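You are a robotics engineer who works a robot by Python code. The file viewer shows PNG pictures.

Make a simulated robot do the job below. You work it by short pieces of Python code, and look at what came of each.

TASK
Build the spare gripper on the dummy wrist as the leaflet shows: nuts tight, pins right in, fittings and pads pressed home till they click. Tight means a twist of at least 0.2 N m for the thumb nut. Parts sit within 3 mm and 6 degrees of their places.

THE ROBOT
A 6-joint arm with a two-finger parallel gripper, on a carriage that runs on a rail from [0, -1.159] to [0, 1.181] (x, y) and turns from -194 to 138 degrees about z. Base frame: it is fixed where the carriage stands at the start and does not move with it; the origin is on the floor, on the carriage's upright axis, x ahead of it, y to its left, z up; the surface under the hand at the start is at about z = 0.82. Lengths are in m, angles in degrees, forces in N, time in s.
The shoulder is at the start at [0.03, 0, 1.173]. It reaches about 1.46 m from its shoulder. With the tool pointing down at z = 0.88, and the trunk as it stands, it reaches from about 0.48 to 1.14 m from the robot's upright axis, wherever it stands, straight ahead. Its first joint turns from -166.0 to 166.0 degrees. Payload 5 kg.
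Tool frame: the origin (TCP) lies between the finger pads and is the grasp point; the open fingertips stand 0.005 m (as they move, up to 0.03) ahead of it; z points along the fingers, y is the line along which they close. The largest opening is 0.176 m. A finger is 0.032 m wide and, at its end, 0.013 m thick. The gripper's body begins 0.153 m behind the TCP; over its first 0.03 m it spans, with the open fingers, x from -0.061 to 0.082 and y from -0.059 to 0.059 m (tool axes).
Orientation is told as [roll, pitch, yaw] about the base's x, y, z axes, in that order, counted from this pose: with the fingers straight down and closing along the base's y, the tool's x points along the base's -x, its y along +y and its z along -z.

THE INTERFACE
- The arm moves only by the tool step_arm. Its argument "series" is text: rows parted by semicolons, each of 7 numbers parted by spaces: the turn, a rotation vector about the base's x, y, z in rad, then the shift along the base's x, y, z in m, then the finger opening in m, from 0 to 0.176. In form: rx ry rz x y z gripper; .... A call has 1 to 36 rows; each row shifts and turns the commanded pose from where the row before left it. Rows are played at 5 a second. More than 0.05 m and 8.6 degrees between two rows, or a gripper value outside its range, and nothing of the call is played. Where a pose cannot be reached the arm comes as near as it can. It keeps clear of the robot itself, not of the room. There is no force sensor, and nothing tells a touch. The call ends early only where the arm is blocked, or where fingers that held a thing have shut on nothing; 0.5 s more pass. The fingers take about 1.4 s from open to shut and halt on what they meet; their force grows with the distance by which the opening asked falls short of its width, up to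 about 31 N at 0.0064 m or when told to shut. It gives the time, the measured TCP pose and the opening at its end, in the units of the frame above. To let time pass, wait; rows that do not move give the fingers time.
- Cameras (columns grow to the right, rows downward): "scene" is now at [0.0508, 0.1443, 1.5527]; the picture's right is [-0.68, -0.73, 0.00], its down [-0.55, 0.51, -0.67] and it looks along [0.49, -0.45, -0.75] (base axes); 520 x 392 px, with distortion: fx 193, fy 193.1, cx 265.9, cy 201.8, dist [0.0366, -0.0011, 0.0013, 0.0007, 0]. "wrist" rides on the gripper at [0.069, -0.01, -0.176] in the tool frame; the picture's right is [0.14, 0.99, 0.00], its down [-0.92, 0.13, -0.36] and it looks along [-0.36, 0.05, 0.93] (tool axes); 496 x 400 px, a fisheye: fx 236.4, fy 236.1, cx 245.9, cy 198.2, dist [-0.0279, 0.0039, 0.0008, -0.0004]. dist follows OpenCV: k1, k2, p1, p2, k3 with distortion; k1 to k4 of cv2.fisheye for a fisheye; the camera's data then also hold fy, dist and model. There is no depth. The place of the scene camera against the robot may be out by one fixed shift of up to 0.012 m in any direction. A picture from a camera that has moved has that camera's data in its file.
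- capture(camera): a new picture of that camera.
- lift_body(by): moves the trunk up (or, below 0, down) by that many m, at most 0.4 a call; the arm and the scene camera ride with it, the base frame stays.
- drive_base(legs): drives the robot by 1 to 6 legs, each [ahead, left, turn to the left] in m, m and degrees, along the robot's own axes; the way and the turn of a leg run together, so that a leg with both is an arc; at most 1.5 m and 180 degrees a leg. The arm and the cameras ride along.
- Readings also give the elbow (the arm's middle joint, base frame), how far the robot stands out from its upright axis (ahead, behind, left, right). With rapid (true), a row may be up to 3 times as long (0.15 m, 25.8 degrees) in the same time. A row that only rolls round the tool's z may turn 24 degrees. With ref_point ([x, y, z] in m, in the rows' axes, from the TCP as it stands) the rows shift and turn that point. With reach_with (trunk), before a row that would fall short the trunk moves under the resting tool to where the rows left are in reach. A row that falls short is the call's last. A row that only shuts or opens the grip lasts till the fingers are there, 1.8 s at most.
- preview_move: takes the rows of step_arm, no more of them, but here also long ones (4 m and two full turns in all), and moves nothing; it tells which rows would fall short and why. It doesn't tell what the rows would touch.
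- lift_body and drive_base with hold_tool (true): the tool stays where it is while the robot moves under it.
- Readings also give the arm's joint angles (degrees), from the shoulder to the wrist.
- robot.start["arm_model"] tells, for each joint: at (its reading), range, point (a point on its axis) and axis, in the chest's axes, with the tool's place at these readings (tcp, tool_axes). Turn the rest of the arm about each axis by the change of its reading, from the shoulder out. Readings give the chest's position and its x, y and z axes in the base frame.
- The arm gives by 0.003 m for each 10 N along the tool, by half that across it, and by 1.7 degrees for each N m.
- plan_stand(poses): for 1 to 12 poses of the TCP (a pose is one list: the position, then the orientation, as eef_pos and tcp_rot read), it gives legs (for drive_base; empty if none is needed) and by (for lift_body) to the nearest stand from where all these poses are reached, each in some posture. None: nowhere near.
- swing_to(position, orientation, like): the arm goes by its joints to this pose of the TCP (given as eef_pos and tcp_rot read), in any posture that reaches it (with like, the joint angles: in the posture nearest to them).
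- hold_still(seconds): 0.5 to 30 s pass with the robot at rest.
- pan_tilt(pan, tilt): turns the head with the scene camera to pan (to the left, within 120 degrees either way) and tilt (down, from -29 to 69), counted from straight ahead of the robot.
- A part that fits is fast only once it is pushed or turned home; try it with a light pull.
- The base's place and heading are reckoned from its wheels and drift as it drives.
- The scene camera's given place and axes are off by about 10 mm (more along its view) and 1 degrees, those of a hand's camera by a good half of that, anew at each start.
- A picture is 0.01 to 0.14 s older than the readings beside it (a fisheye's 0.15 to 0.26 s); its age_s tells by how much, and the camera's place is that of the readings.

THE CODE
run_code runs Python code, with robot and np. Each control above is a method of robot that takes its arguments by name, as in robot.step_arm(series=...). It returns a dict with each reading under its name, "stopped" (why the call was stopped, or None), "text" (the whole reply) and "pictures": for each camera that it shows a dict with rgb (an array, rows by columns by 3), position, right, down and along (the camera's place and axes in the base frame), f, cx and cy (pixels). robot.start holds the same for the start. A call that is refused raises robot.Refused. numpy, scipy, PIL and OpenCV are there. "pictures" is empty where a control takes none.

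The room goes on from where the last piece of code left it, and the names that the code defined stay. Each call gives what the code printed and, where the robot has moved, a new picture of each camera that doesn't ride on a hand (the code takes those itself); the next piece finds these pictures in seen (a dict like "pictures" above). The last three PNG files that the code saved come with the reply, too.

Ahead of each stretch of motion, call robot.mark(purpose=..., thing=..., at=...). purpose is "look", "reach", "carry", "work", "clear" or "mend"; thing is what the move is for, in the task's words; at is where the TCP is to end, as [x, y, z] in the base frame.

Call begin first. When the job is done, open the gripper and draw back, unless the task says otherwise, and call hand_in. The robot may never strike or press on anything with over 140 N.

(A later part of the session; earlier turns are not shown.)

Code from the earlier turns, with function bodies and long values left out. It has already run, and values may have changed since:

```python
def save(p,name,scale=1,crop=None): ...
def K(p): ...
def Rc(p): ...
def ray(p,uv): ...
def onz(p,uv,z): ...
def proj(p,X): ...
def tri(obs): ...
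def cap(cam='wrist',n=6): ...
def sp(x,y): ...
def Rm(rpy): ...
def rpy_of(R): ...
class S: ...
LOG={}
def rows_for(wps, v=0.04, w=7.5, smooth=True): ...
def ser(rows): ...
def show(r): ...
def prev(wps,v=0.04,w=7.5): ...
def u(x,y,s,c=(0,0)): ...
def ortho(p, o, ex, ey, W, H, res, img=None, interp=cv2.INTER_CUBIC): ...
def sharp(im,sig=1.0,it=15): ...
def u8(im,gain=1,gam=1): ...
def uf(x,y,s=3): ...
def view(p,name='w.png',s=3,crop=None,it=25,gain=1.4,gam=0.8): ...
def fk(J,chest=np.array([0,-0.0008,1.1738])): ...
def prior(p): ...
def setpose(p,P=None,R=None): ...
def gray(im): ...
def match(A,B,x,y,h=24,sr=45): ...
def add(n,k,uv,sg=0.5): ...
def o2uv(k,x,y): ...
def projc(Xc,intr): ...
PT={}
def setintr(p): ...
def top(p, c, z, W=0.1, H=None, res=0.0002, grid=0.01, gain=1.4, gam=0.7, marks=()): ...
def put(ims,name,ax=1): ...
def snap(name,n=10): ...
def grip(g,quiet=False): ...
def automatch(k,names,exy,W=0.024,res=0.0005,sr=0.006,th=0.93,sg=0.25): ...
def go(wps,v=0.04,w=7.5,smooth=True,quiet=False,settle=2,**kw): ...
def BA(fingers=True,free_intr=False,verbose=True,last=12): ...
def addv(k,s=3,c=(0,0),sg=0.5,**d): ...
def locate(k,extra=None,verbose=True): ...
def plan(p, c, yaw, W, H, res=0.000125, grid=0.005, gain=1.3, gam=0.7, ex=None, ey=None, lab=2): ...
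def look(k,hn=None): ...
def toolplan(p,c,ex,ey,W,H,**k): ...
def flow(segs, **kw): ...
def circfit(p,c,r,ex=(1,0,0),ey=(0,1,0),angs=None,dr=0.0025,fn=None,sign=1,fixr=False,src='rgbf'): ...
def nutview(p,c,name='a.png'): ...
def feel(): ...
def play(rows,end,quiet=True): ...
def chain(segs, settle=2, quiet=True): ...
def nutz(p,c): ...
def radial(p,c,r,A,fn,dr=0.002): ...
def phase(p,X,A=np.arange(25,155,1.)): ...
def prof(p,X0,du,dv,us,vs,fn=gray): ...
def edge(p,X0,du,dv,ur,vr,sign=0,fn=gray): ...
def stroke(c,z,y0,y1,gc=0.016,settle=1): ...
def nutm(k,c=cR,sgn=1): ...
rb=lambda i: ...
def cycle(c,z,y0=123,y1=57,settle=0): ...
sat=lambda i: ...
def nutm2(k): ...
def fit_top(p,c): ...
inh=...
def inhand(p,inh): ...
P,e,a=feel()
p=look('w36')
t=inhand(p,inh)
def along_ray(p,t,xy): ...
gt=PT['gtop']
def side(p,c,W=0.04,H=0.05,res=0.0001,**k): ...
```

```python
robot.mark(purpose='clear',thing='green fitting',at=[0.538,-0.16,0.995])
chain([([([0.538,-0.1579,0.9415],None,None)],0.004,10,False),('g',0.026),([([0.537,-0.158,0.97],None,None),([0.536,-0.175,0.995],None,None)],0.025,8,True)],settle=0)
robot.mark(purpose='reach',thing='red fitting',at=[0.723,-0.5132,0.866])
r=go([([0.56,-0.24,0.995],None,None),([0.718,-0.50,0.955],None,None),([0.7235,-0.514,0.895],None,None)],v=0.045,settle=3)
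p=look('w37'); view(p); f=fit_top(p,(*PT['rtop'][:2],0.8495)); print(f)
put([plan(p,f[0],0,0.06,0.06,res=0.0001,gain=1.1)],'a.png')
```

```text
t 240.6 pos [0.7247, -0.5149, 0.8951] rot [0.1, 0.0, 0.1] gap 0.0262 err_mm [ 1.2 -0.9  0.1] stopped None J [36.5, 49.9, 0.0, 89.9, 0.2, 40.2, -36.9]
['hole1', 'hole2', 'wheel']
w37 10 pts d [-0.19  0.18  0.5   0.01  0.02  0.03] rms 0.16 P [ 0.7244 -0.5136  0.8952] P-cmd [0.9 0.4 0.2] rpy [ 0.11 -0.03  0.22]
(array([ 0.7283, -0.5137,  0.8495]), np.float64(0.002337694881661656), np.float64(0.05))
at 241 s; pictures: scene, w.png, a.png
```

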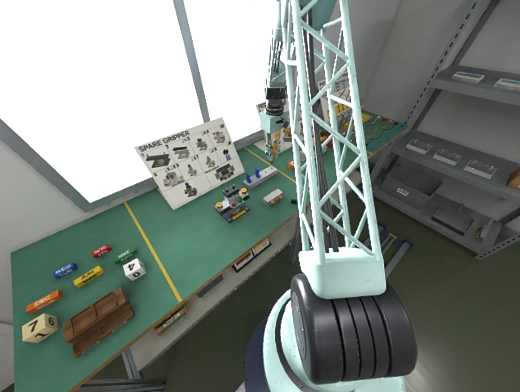

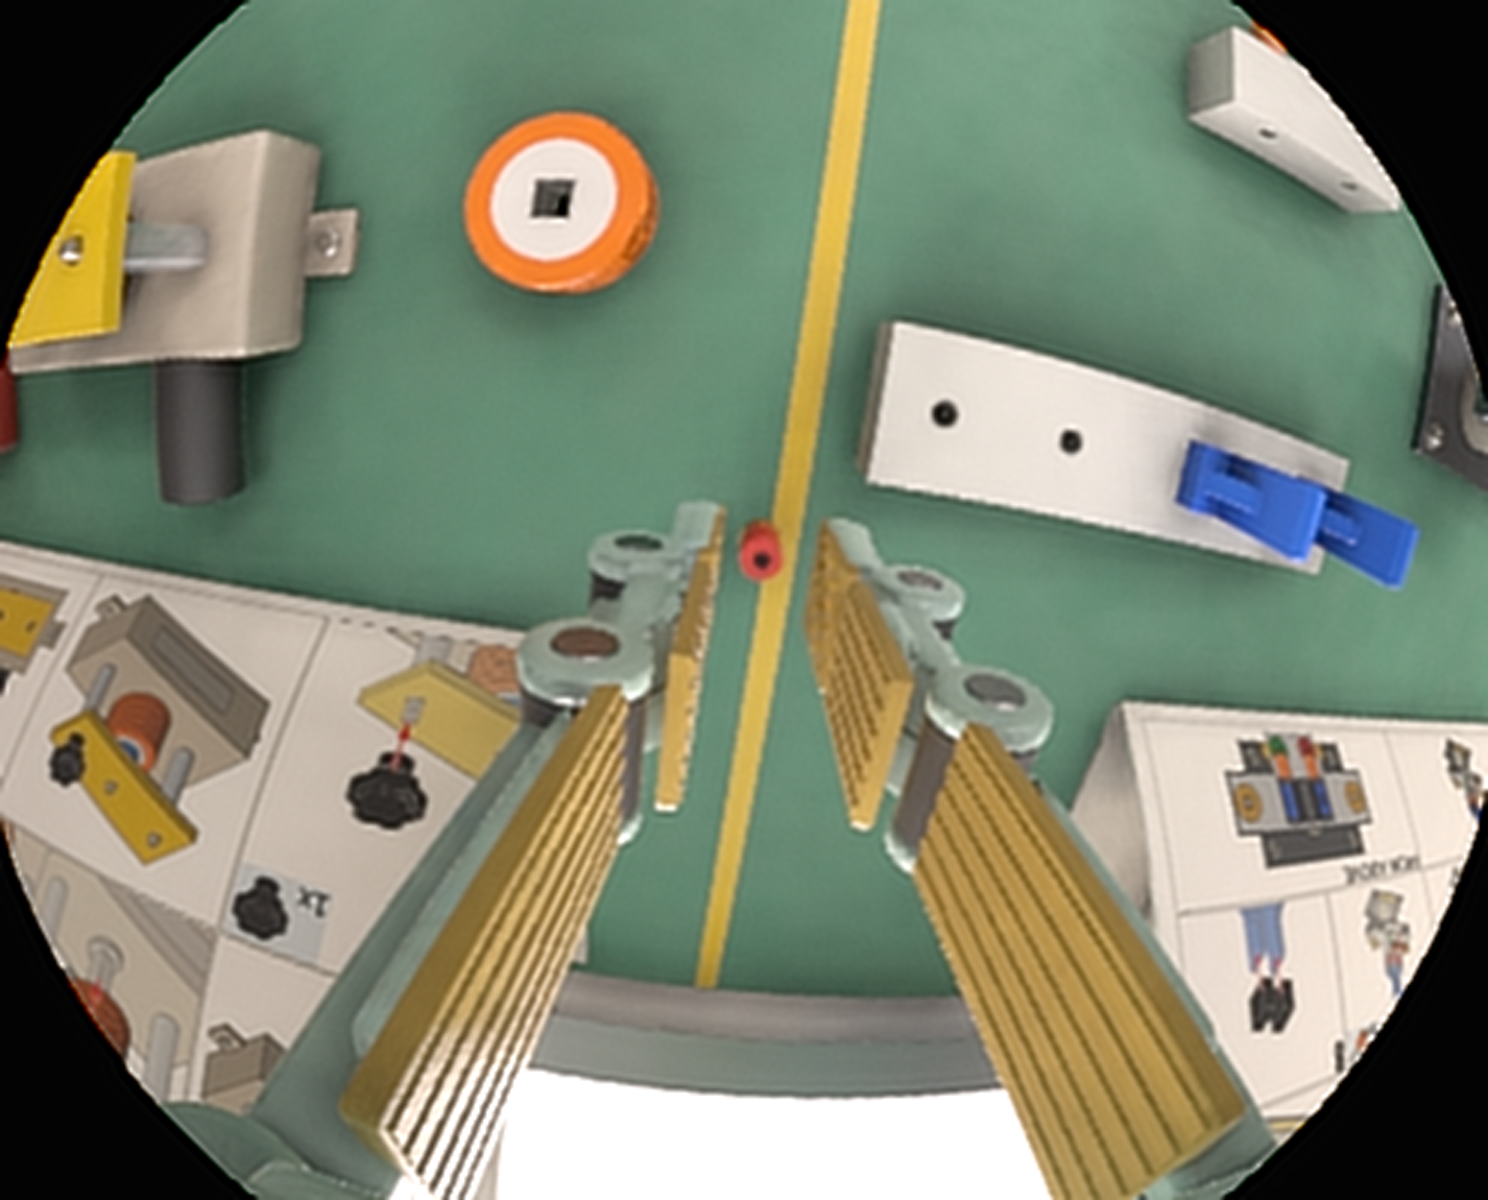

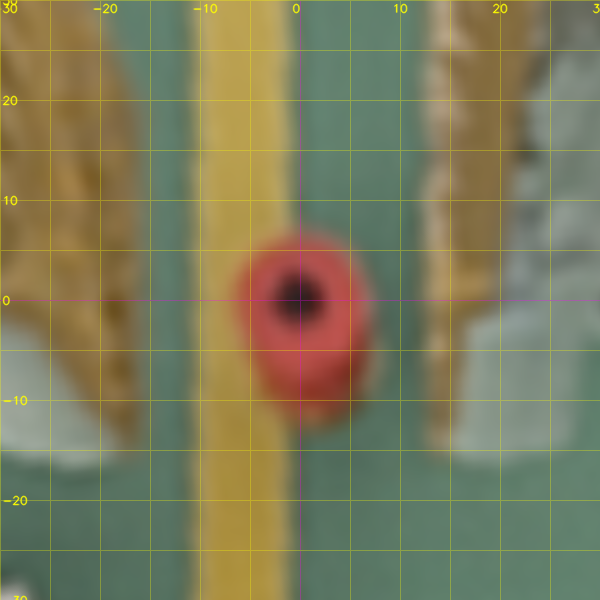

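```python
r=go([([0.7228,-0.5143,0.866],None,None)],v=0.012,settle=2)
p=look('w38'); f0=fit_top(p,(0.7283,-0.5137,0.8495)); print(f0)
if abs(f0[0][1]-p['P'][1])<0.0012 and f0[2]<0.15 and abs(f0[1]-0.0025)<0.0005:
    chain([('g',0.005)],settle=1); feel()
    p=look('w39'); f=fit_top(p,f0[0]); print(f); im1=plan(p,f[0],0,0.06,0.06,res=0.0001,gain=1.1)
    if 0.010<S.last['finger_gap']<0.017:
        inh=p['R'].T@(f[0]-p['P']); print('in hand',inh)
        tx,ty=0.5466+inh[0],-0.1228-inh[1]-0.001
        robot.mark(purpose='carry',thing='red fitting',at=[tx,ty,0.945])
        r=go([([0.722,-0.513,0.90],None,None),([0.66,-0.43,0.975],None,None),([0.538,-0.22,0.995],None,None),([tx-0.001,ty-0.004,0.992],None,None),([tx,ty,0.98],None,None),([tx,ty,0.960],None,None)],v=0.028,settle=3)
        p=look('w40',['s3','s4','hole1','hole2','wheel']); t=inhand(p,inh)
        put([im1,plan(p,t,0,0.06,0.06,res=0.0001,gain=1.1),plan(p,PT['RP'],0,0.06,0.06,res=0.0001,gain=1.1)],'a.png')
view(p)
```

```text
t 241.8 pos [0.723, -0.5136, 0.8653] rot [0.1, -0.1, 0.1] gap 0.0262 err_mm [ 0.2  0.7 -0.7] stopped None J [36.6, 51.6, 0.0, 90.3, 0.2, 38.1, -36.9]
['hole1', 'hole2', 'wheel']
w38 7 pts d [-0.18 -0.23 -0.32 -0.08  0.04  0.03] rms 0.19 P [ 0.7227 -0.5141  0.8661] P-cmd [-0.1  0.2  0.1] rpy [ 0.01 -0.03  0.19]
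(array([ 0.7284, -0.5136,  0.8495]), np.float64(0.0025072817538251938), np.float64(0.0))
  P [ 0.7229 -0.5139  0.8662] err [0.1 0.4 0.2] rot err [ 0.09 -0.07  0.16] gap 0.0138
['hole1', 'hole2', 'wheel']
w39 7 pts d [-0.16 -0.33  0.   -0.06  0.04  0.03] rms 0.2 P [ 0.7228 -0.5142  0.8663] P-cmd [-0.   0.1  0.3] rpy [ 0.03 -0.03  0.18]
(array([ 0.7282, -0.5143,  0.8495]), np.float64(0.0024900102749869897), np.float64(0.1))
in hand [-0.0054 -0.0001  0.0168]
t 247.5 pos [0.5406, -0.1221, 0.9589] rot [0.1, 0.0, 0.1] gap 0.0138 err_mm [-0.6  1.6 -1.1] stopped None J [13.6, 27.6, 0.0, 134.8, 0.4, 17.6, -14.2]
['hole1', 'hole2', 'wheel']
w40 13 pts d [ 0.11  0.33  0.64 -0.   -0.08 -0.03] rms 0.08 P [ 0.5415 -0.1227  0.9608] P-cmd [0.4 1.  0.8] rpy [ 0.1  -0.12  0.16]
  top [ 0.547  -0.1229  0.944 ] shift in hand [-0.02 -0.15  0.  ] 0.1
at 248 s; pictures: scene, a.png, w.png
```

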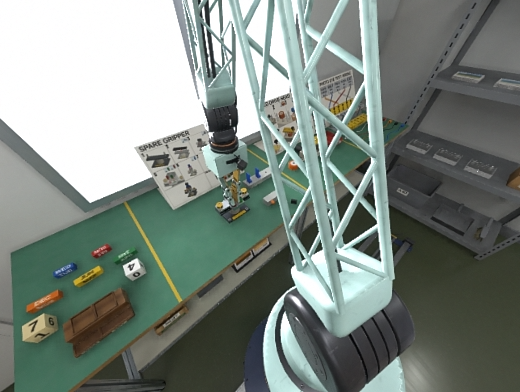

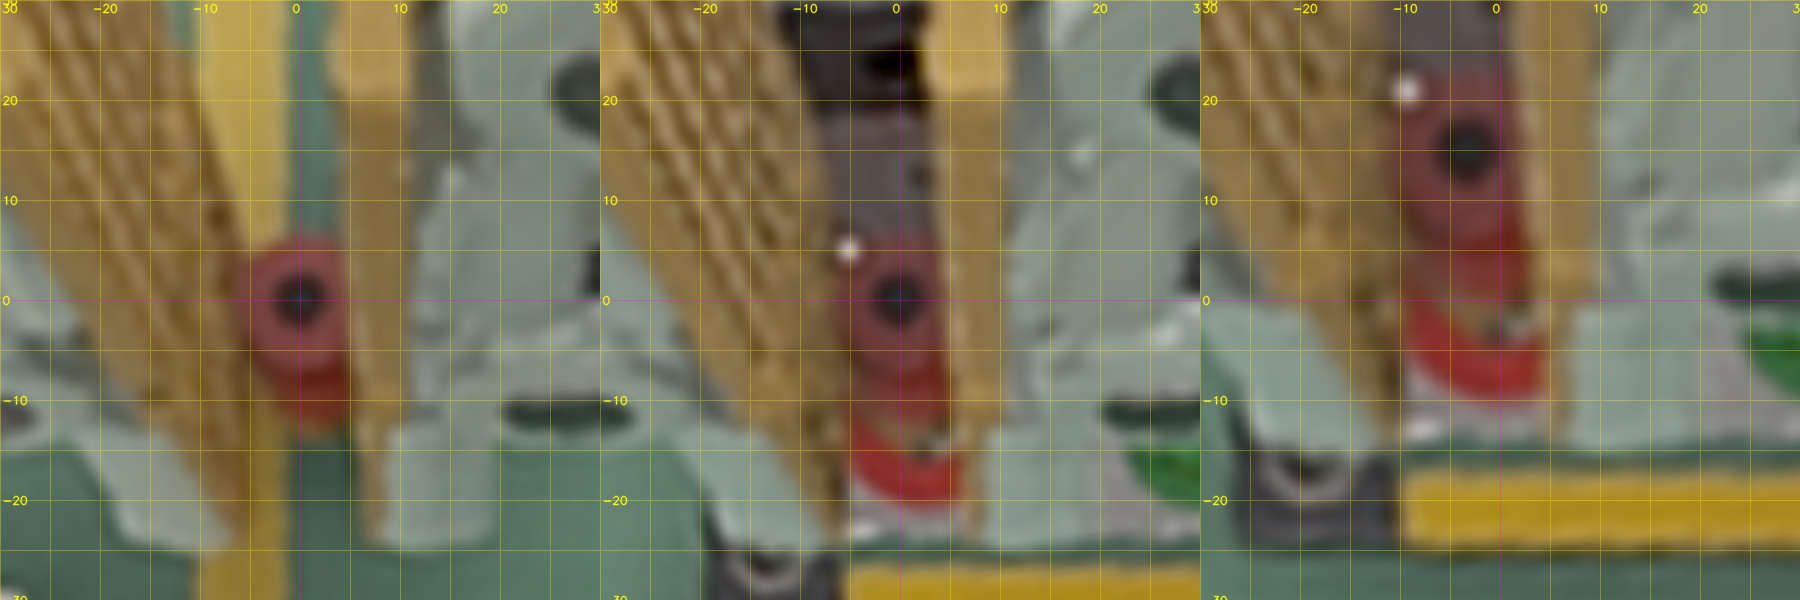

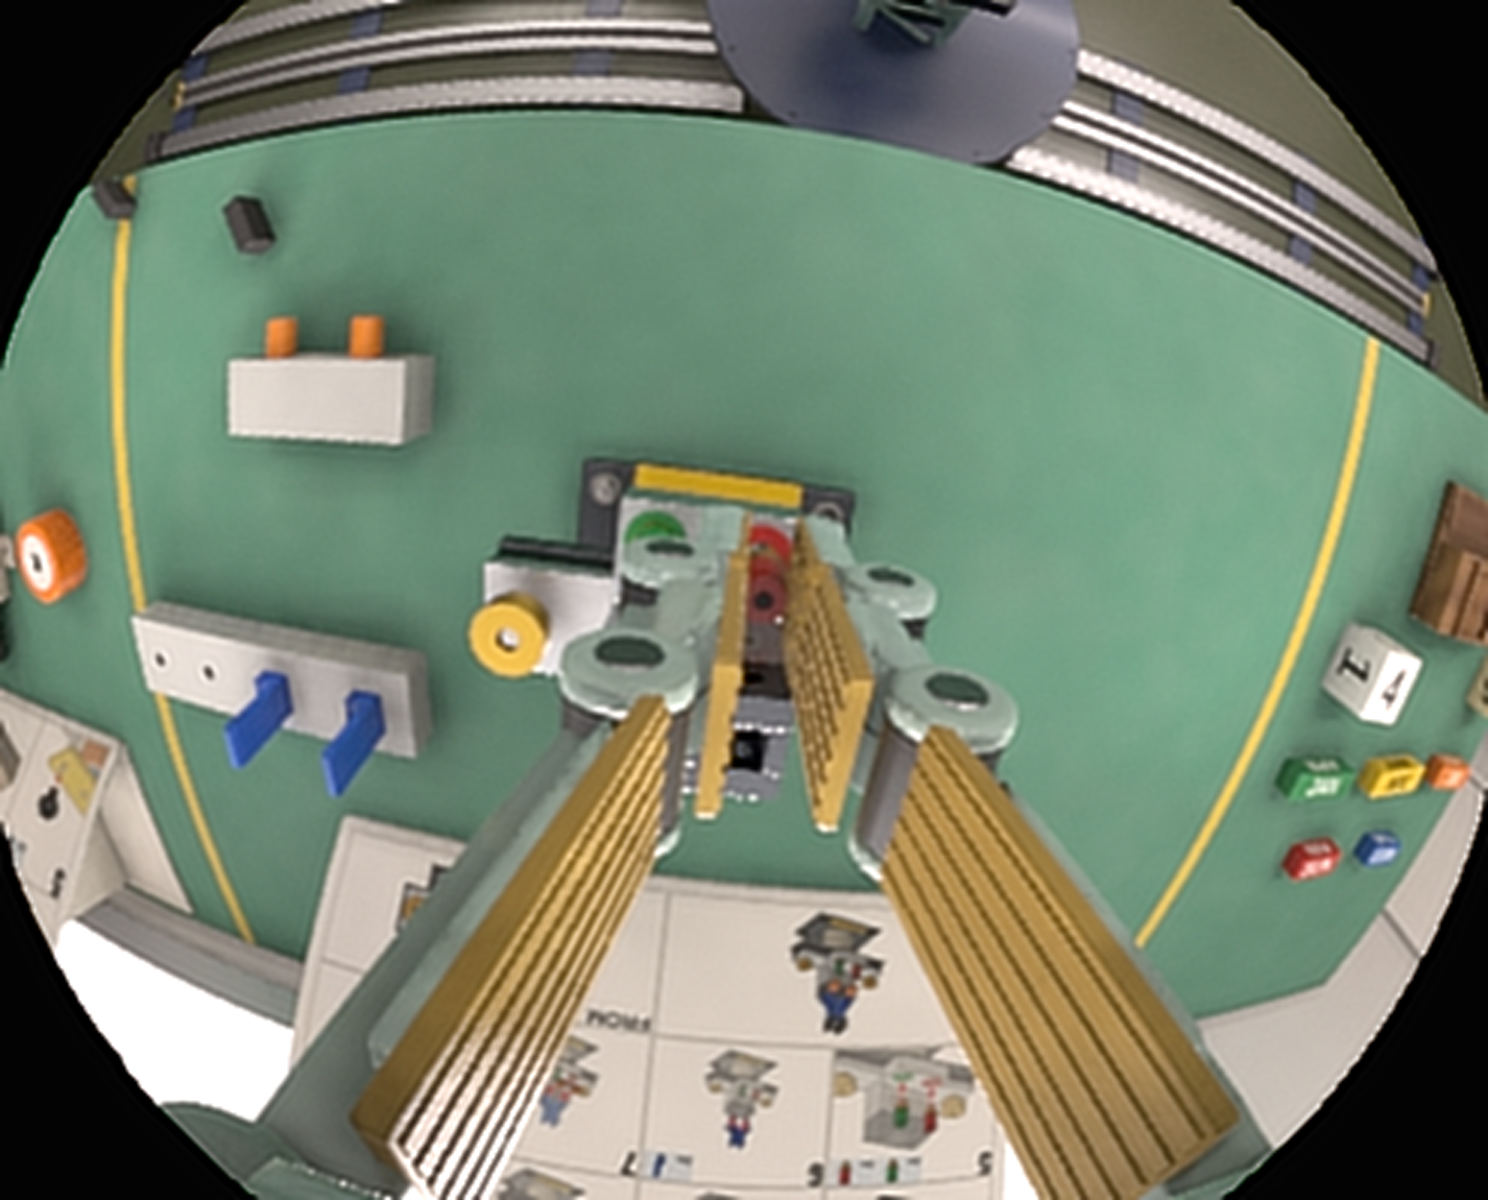

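```python
tx-=0.0002
r=go([([tx,ty,0.950],None,None)],v=0.003,settle=0); P,e,a=feel()
if e[2]<2.5:
    robot.mark(purpose='work',thing='red fitting',at=[tx,ty,0.945])
    r=go([([tx,ty,0.9385],None,None)],v=0.003,settle=1); P,e,a=feel()
    p=look('w41',['s3','s4','hole1','hole2','wheel']); print(along_ray(p,inhand(p,inh),PT['RP'][:2]))
    r=go([([tx,ty,P[2]+0.0022],None,None)],v=0.003,settle=2); P,e,a=feel()
p=look('w42',['s3','s4','hole1','hole2','wheel']); t=inhand(p,inh); print(along_ray(p,t,PT['RP'][:2]))
put([plan(p,t,0,0.06,0.06,res=0.0001,gain=1.3)],'a.png')
view(LOG['w20'],'b.png',10,(120,78,235,198),gain=1.2)
view(LOG['w25'],'c.png',10,(80,60,185,160),gain=1.2)
```

```text
t 249.0 pos [0.5414, -0.1229, 0.9507] rot [0.1, -0.1, 0.1] gap 0.0138 err_mm [0.4 0.8 0.7] stopped None J [13.6, 28.7, 0.0, 135.1, 0.3, 16.2, -14.1]
  P [ 0.5417 -0.1229  0.95  ] err [0.7 0.8 0. ] rot err [ 0.08 -0.09  0.15] gap 0.0138
t 250.2 pos [0.5408, -0.1225, 0.9436] rot [0.0, -0.4, 0.2] gap 0.0138 err_mm [-0.2  1.2  5.1] stopped None J [13.5, 29.2, 0.0, 135.4, 0.4, 15.2, -14.1]
  P [ 0.5411 -0.1226  0.9446] err [0.2 1.1 6.1] rot err [ 0.02 -0.32  0.21] gap 0.0138
['hole1', 'hole2']
w41 9 pts d [ 0.16 -0.02 -0.02  0.04 -0.   -0.02] rms 0.14 P [ 0.5413 -0.1226  0.9446] P-cmd [0.3 1.1 6.1] rpy [ 0.06 -0.32  0.18]
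  top [ 0.547  -0.1227  0.9279] shift in hand [ 0.21 -0.06  0.  ] 0.09
[ 0.5468 -0.1228  0.9285]
t 251.5 pos [0.541, -0.1225, 0.9436] rot [0.1, 0.0, 0.2] gap 0.0138 err_mm [ 0.   1.2 -3.2] stopped None J [13.5, 29.2, 0.0, 135.2, 0.3, 15.6, -14.0]
  P [ 0.5413 -0.1229  0.9444] err [ 0.4  0.8 -2.4] rot err [ 0.09 -0.01  0.19] gap 0.0138
['hole1', 'hole2']
w42 9 pts d [ 0.31  0.08  0.09  0.03 -0.03  0.05] rms 0.14 P [ 0.5416 -0.1229  0.9445] P-cmd [ 0.7  0.9 -2.3] rpy [ 0.11 -0.04  0.24]
  top [ 0.5475 -0.1228  0.9278] shift in hand [0.43 0.07 0.  ] 0.1
[ 0.5468 -0.1229  0.9295]
at 252 s; pictures: scene, a.png, b.png, c.png
```

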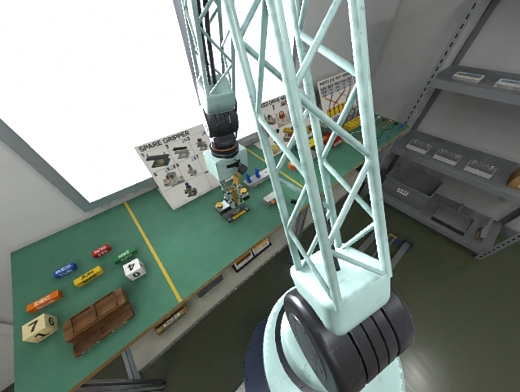

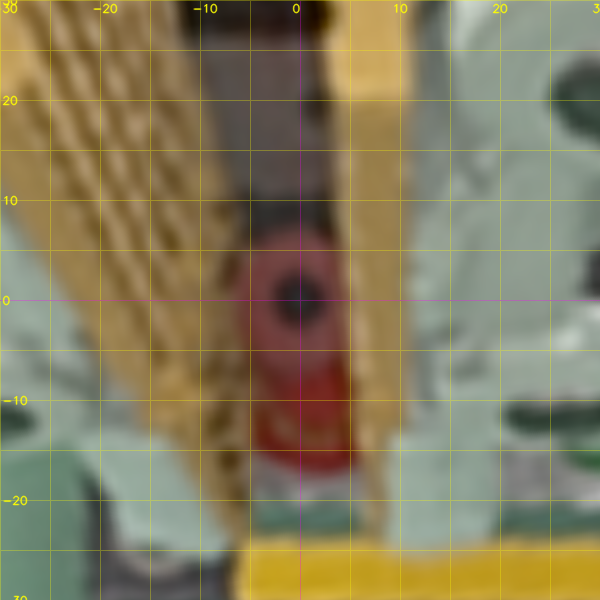

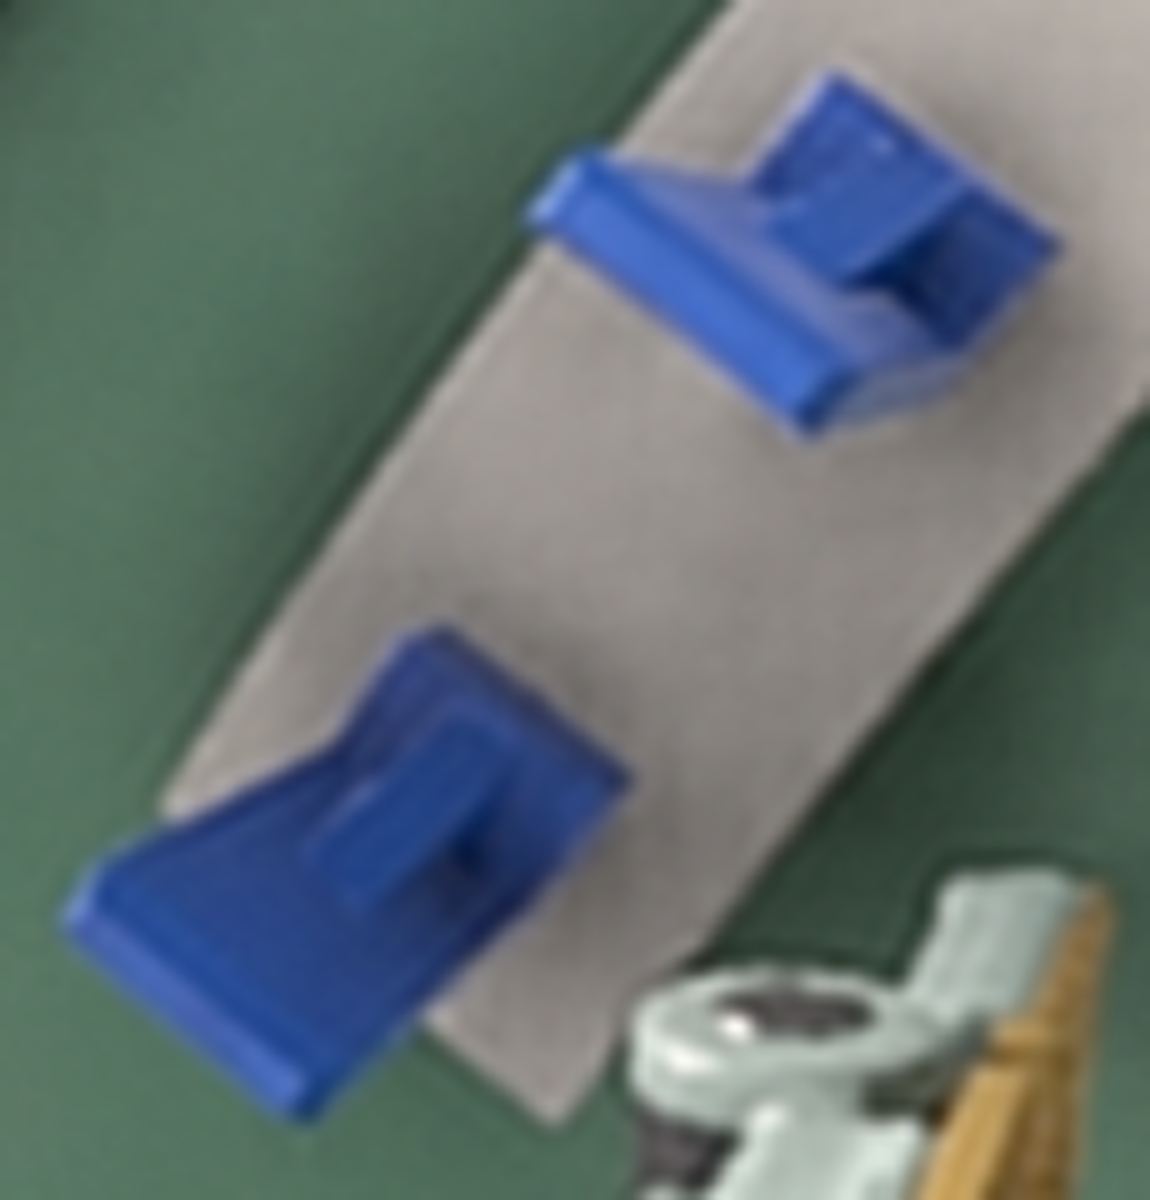

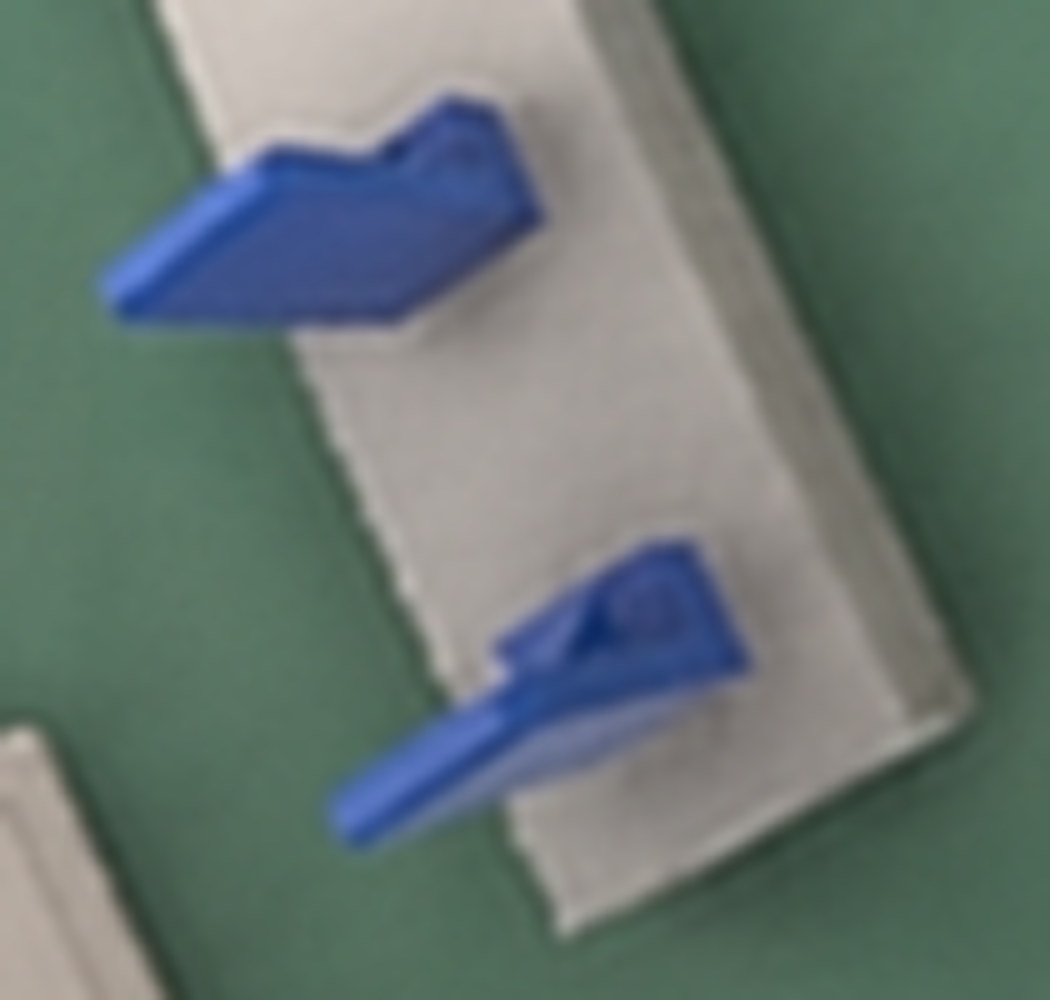

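```python
c20=(120,78);c25=(80,60)
print('A top +x+y',tri([(LOG['w20'],u(62,922,10,c20)),(LOG['w25'],u(345,848,10,c25))]))
print('B top +x+y',tri([(LOG['w20'],u(526,218,10,c20)),(LOG['w25'],u(112,318,10,c25))]))
ims_=[]
for z in (0.902,0.851):
    ims_.append(np.hstack([plan(LOG[k],(0.675,-0.33,z),0,0.10,0.05,res=0.000125,gain=1.2) for k in ('w20','w22')]))
    ims_.append(np.hstack([plan(LOG[k],(0.675,-0.33,z),0,0.10,0.05,res=0.000125,gain=1.2) for k in ('n1_end','w37')]))
put(ims_,'a.png',0)
put([plan(LOG[k],(0.663,-0.33,0.87),0,0.10,0.08,res=0.000125,gain=1.2,ex=[0,-1,0],ey=[0,0,-1]) for k in ('w33','w19')],'b.png',1)
```

```text
A top +x+y (array([ 0.6871, -0.2952,  0.8999]), [array([-0.4, -0. ]), array([ 0.2, -0.2])])
B top +x+y (array([ 0.6865, -0.3551,  0.9012]), [array([-0.1, -0. ]), array([ 0. , -0.1])])
at 252 s; pictures: a.png, b.png
```

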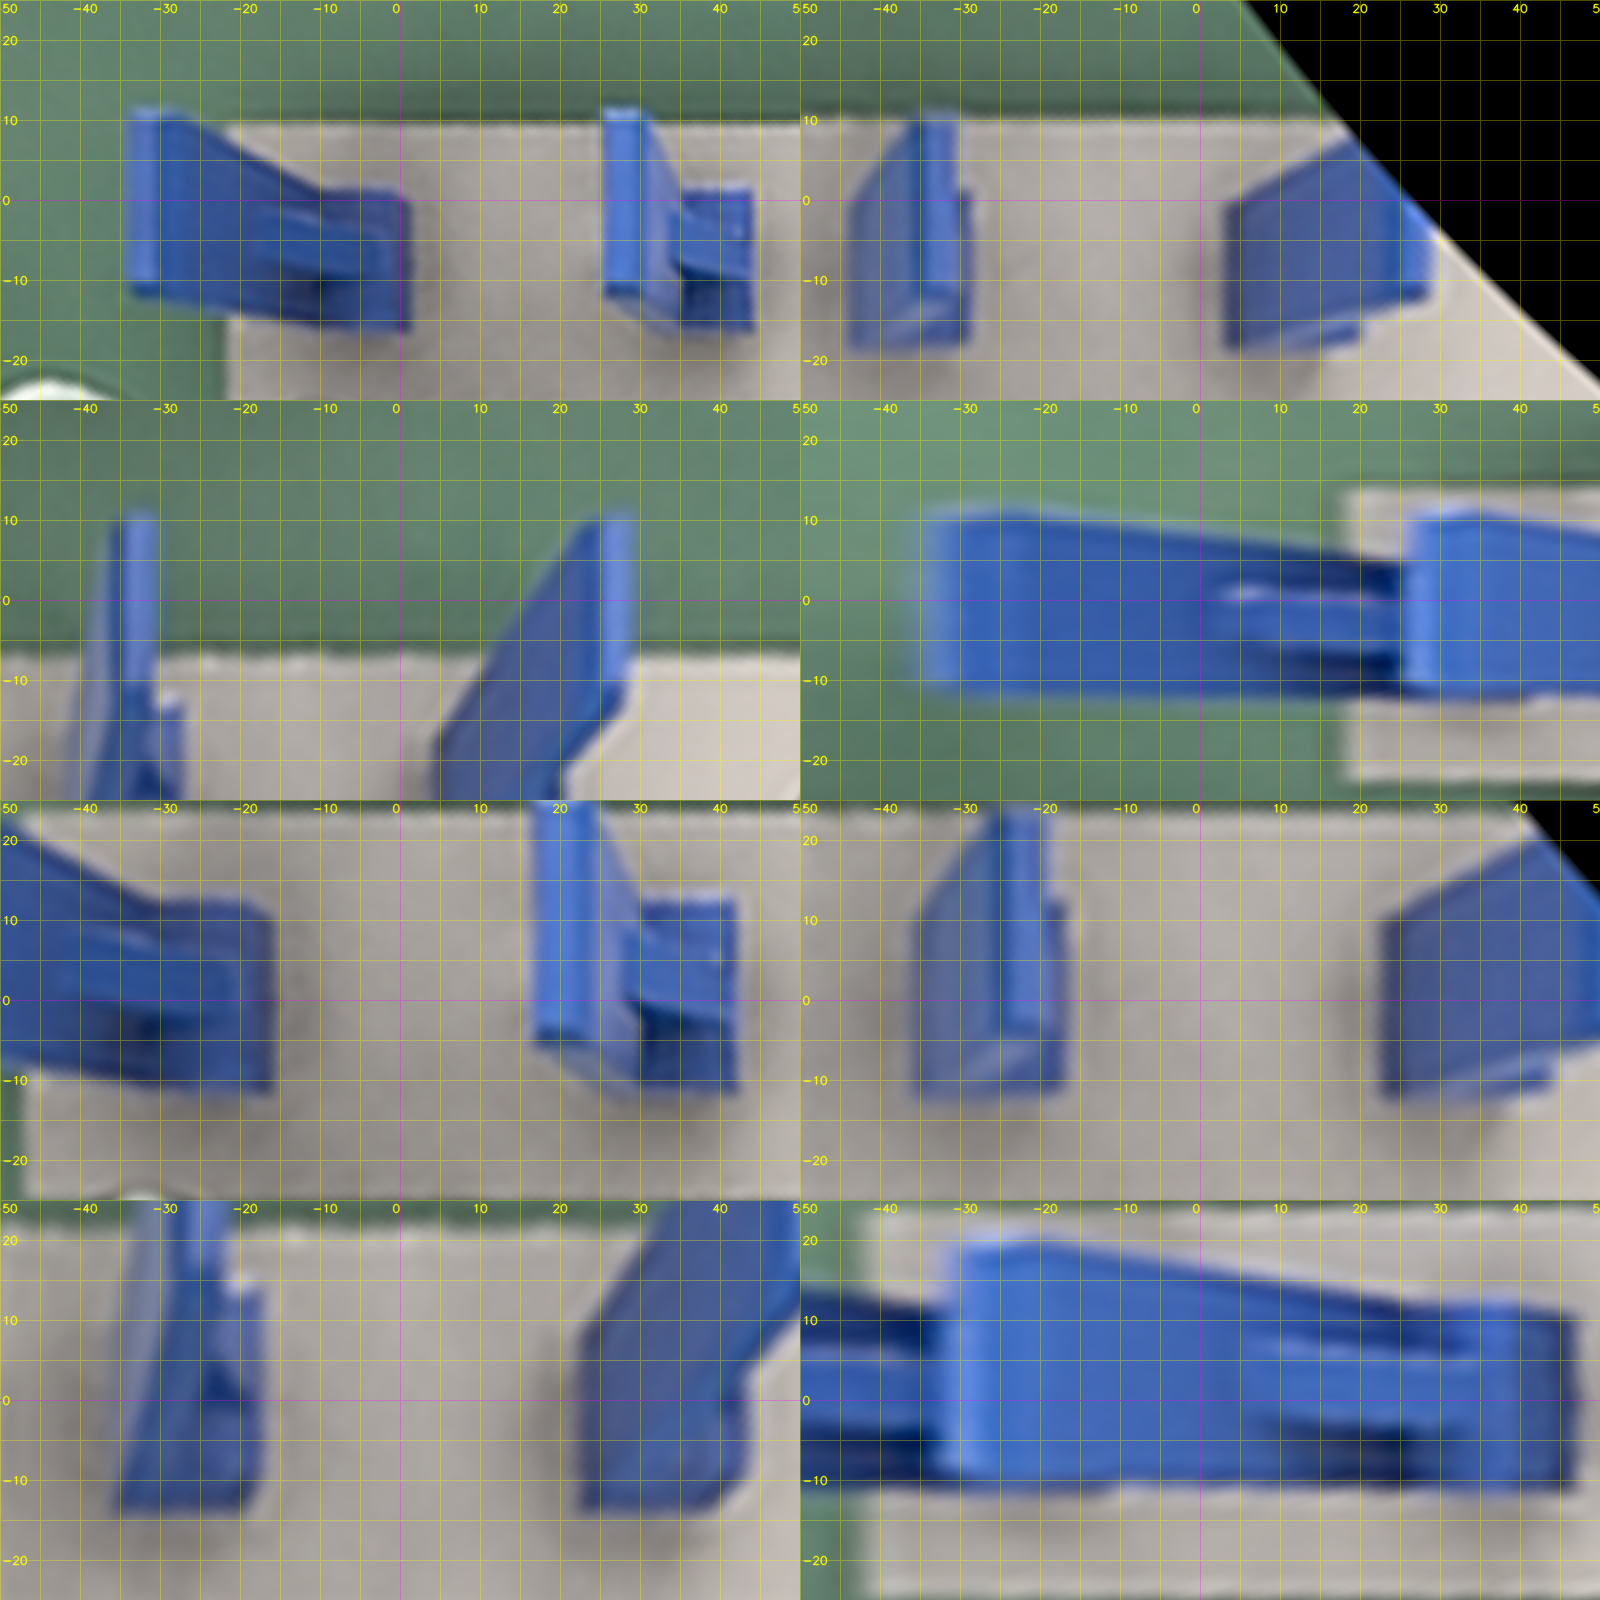

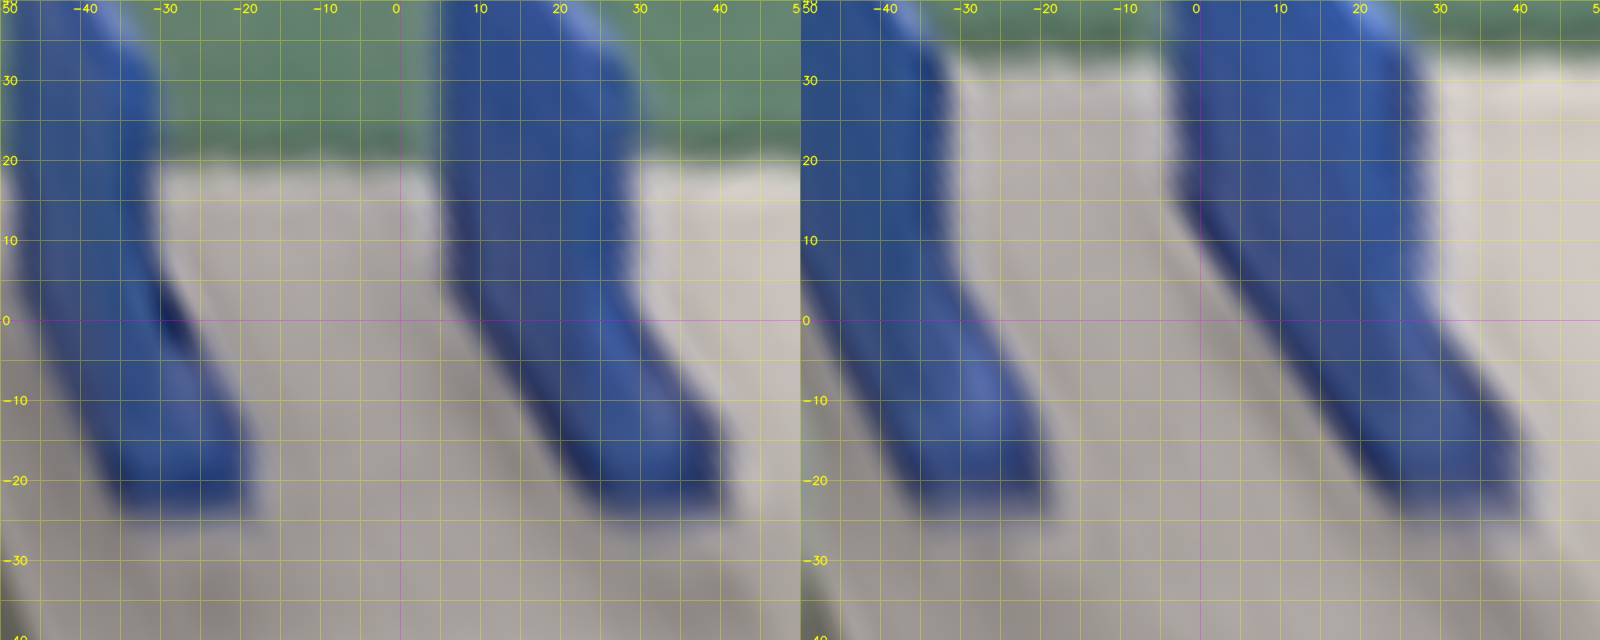

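```python
robot.mark(purpose='clear',thing='red fitting',at=[tx,ty,1.0])
chain([([([tx,ty,0.9445],None,None)],0.004,10,False),('g',0.022),([([tx-0.001,ty,0.97],None,None),([tx-0.001,ty-0.008,1.0],None,0.028)],0.025,8,True)],settle=0)
robot.mark(purpose='reach',thing='blue finger',at=[0.6748,-0.302,0.905])
r=go([([0.58,-0.20,1.01],[0,0,35],0.036),([0.6745,-0.3028,0.985],[0,0,90],0.038),([0.6745,-0.3028,0.945],None,None)],v=0.03,w=8.4,settle=3)
HN=['s1','s2','s3','s4','hole1','hole2','wheel','NR']
p=look('w43'); view(p)
put([plan(p,(0.6748,-0.2972,0.902),0,0.08,0.06,res=0.0001,gain=1.1),plan(p,(0.6748,-0.3042,0.8435),0,0.08,0.06,res=0.0001,gain=1.1)],'a.png')
```

```text
t 256.8 pos [0.6745, -0.3026, 0.9453] rot [0.0, 0.1, 89.8] gap 0.0365 err_mm [0.  0.2 0.3] stopped None J [25.1, 37.8, 0.0, 111.5, -0.1, 30.7, -114.8]
['hole1', 'hole2']
w43 21 pts d [ 0.07  0.2  -0.06  0.09  0.03  0.05] rms 0.13 P [ 0.6747 -0.3029  0.945 ] P-cmd [ 0.2 -0.1  0. ] rpy [ 0.06  0.02 89.81]
at 257 s; pictures: scene, w.png, a.png
```

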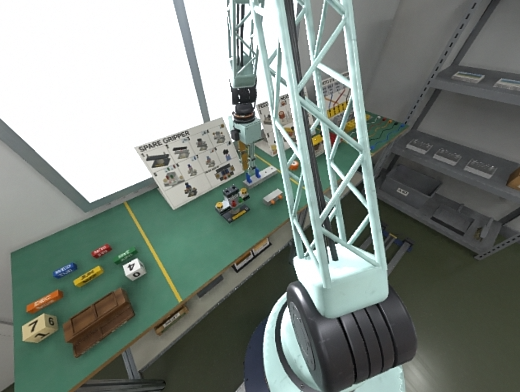

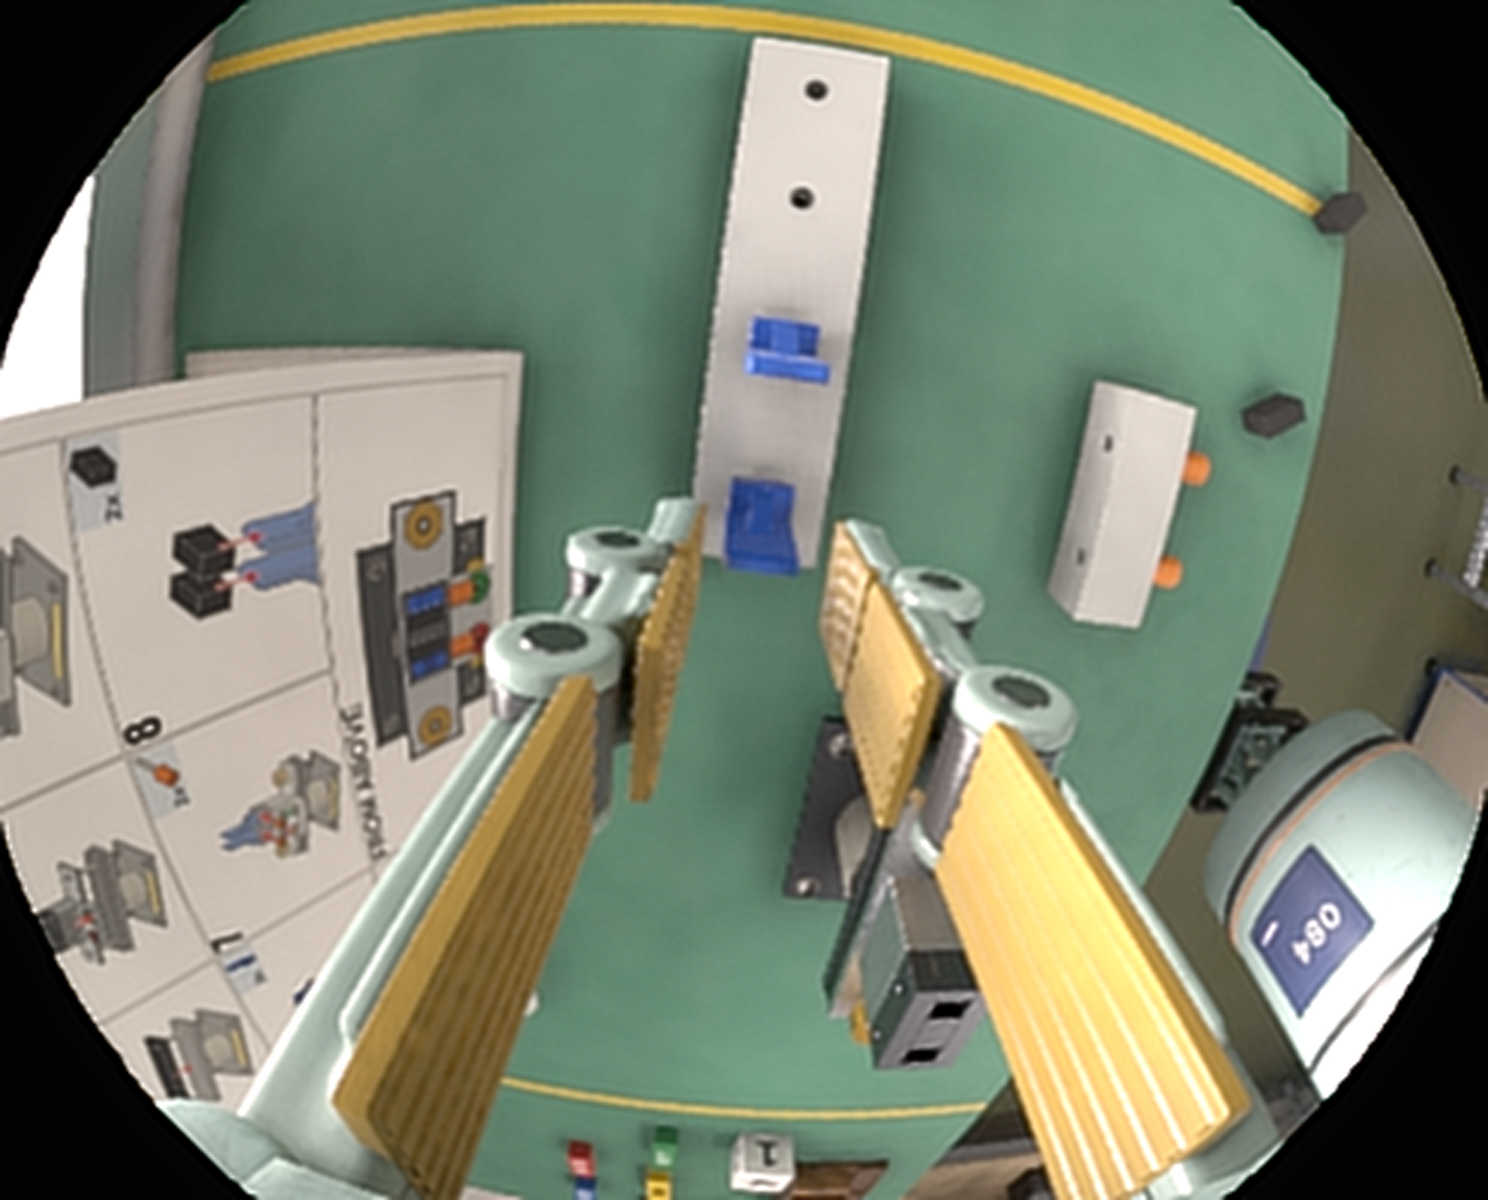

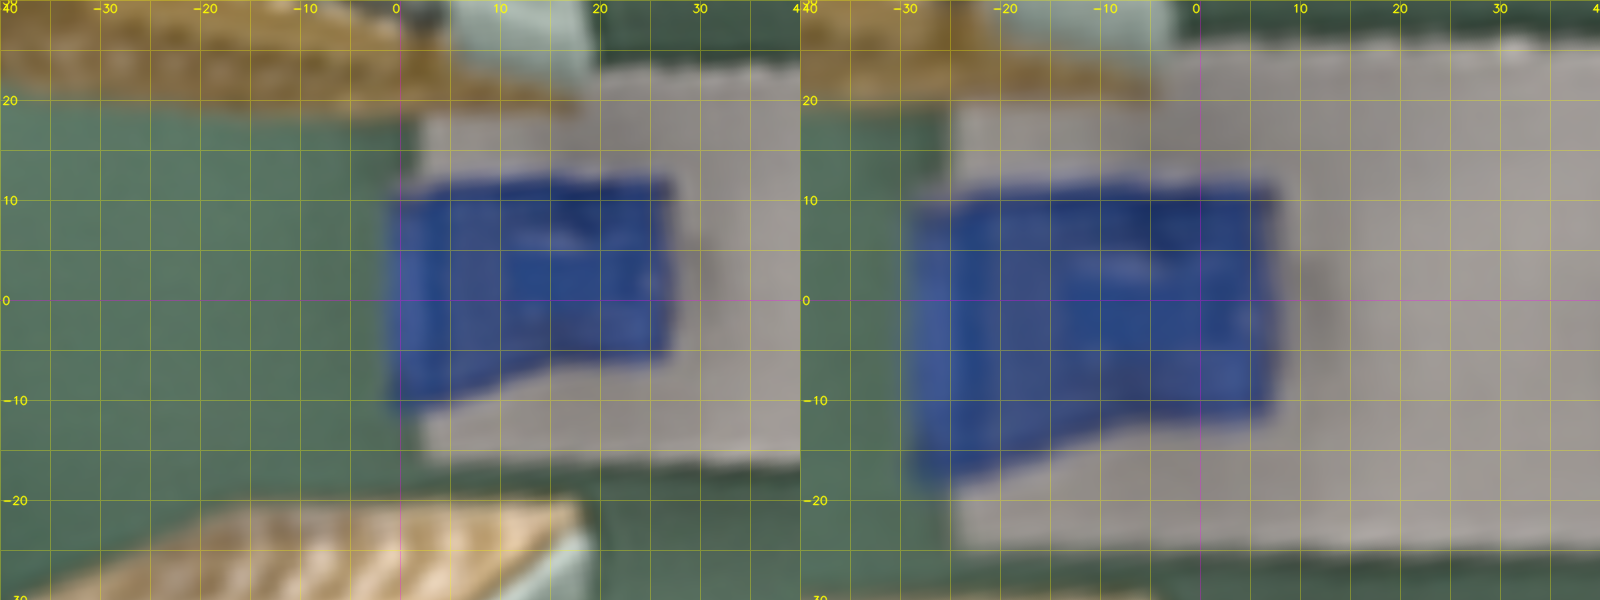

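```python
bl=lambda i:i[...,2]-i[...,0]
r=go([([0.6746,-0.3028,0.905],[0,0,90.1],None)],v=0.014,settle=2)
p=look('w44')
def blade_x(p,y,z,x0):
    a=edge(p,(x0,y,z),(1,0,0),(0,0,1),(0.008,0.016),(-0.004,0.004),sign=-1,fn=bl); b=edge(p,(x0,y,z),(1,0,0),(0,0,1),(-0.016,-0.008),(-0.004,0.004),sign=1,fn=bl); return x0+(a+b)/2,a-b
bx=blade_x(p,-0.3002,0.888,0.6748); print(bx)
if abs(bx[0]-p['P'][0])<0.0012 and abs(bx[1]-0.024)<0.002:
    chain([('g',0.014)],settle=1); feel(); p=look('w45')
    robot.mark(purpose='carry',thing='blue finger',at=[0.5855,-0.155,1.018])
    r=go([([0.6746,-0.3028,0.96],None,None)],v=0.01,settle=3); p=look('w46')
    put([plan(LOG[k],(0.6748,-0.3042,0.8435),0,0.055,0.06,res=0.0001,gain=1.2) for k in('w44','w45','w46')],'a.png')
view(p)
```

```text
t 258.2 pos [0.6756, -0.3026, 0.9053] rot [0.1, 0.1, 90.2] gap 0.0365 err_mm [1.  0.2 0.3] stopped None J [25.1, 40.7, 0.0, 112.1, -0.1, 27.3, -115.3]
['hole1', 'hole2']
w44 17 pts d [-0.2  -0.19 -1.06  0.04  0.06 -0.42] rms 0.1 P [ 0.6748 -0.3029  0.9046] P-cmd [ 0.2 -0.1 -0.4] rpy [ 0.16 -0.   89.84]
(np.float64(0.6750799999999998), np.float64(0.023080000000000038))
  P [ 0.675  -0.3027  0.9056] err [0.4 0.1 0.6] rot err [-0.04  0.09  0.16] gap 0.0243
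['s1', 'hole1', 'hole2']
w45 18 pts d [ 0.07 -0.16 -0.6   0.02  0.    0.04] rms 0.12 P [ 0.6751 -0.3029  0.905 ] P-cmd [ 0.5 -0.1  0. ] rpy [ 0.1   0.02 90.3 ]
t 261.3 pos [0.6748, -0.3032, 0.9615] rot [0.1, 0.1, 90.2] gap 0.0243 err_mm [ 0.2 -0.4  1.5] stopped None J [25.1, 36.7, 0.0, 111.1, -0.1, 32.3, -115.3]
['s1', 'hole1', 'hole2']
w46 24 pts d [-0.19  0.56 -0.49 -0.    0.03  0.07] rms 0.12 P [ 0.6747 -0.3028  0.9605] P-cmd [ 0.1 -0.   0.5] rpy [ 0.12  0.02 90.31]
at 261 s; pictures: scene, a.png, w.png
```

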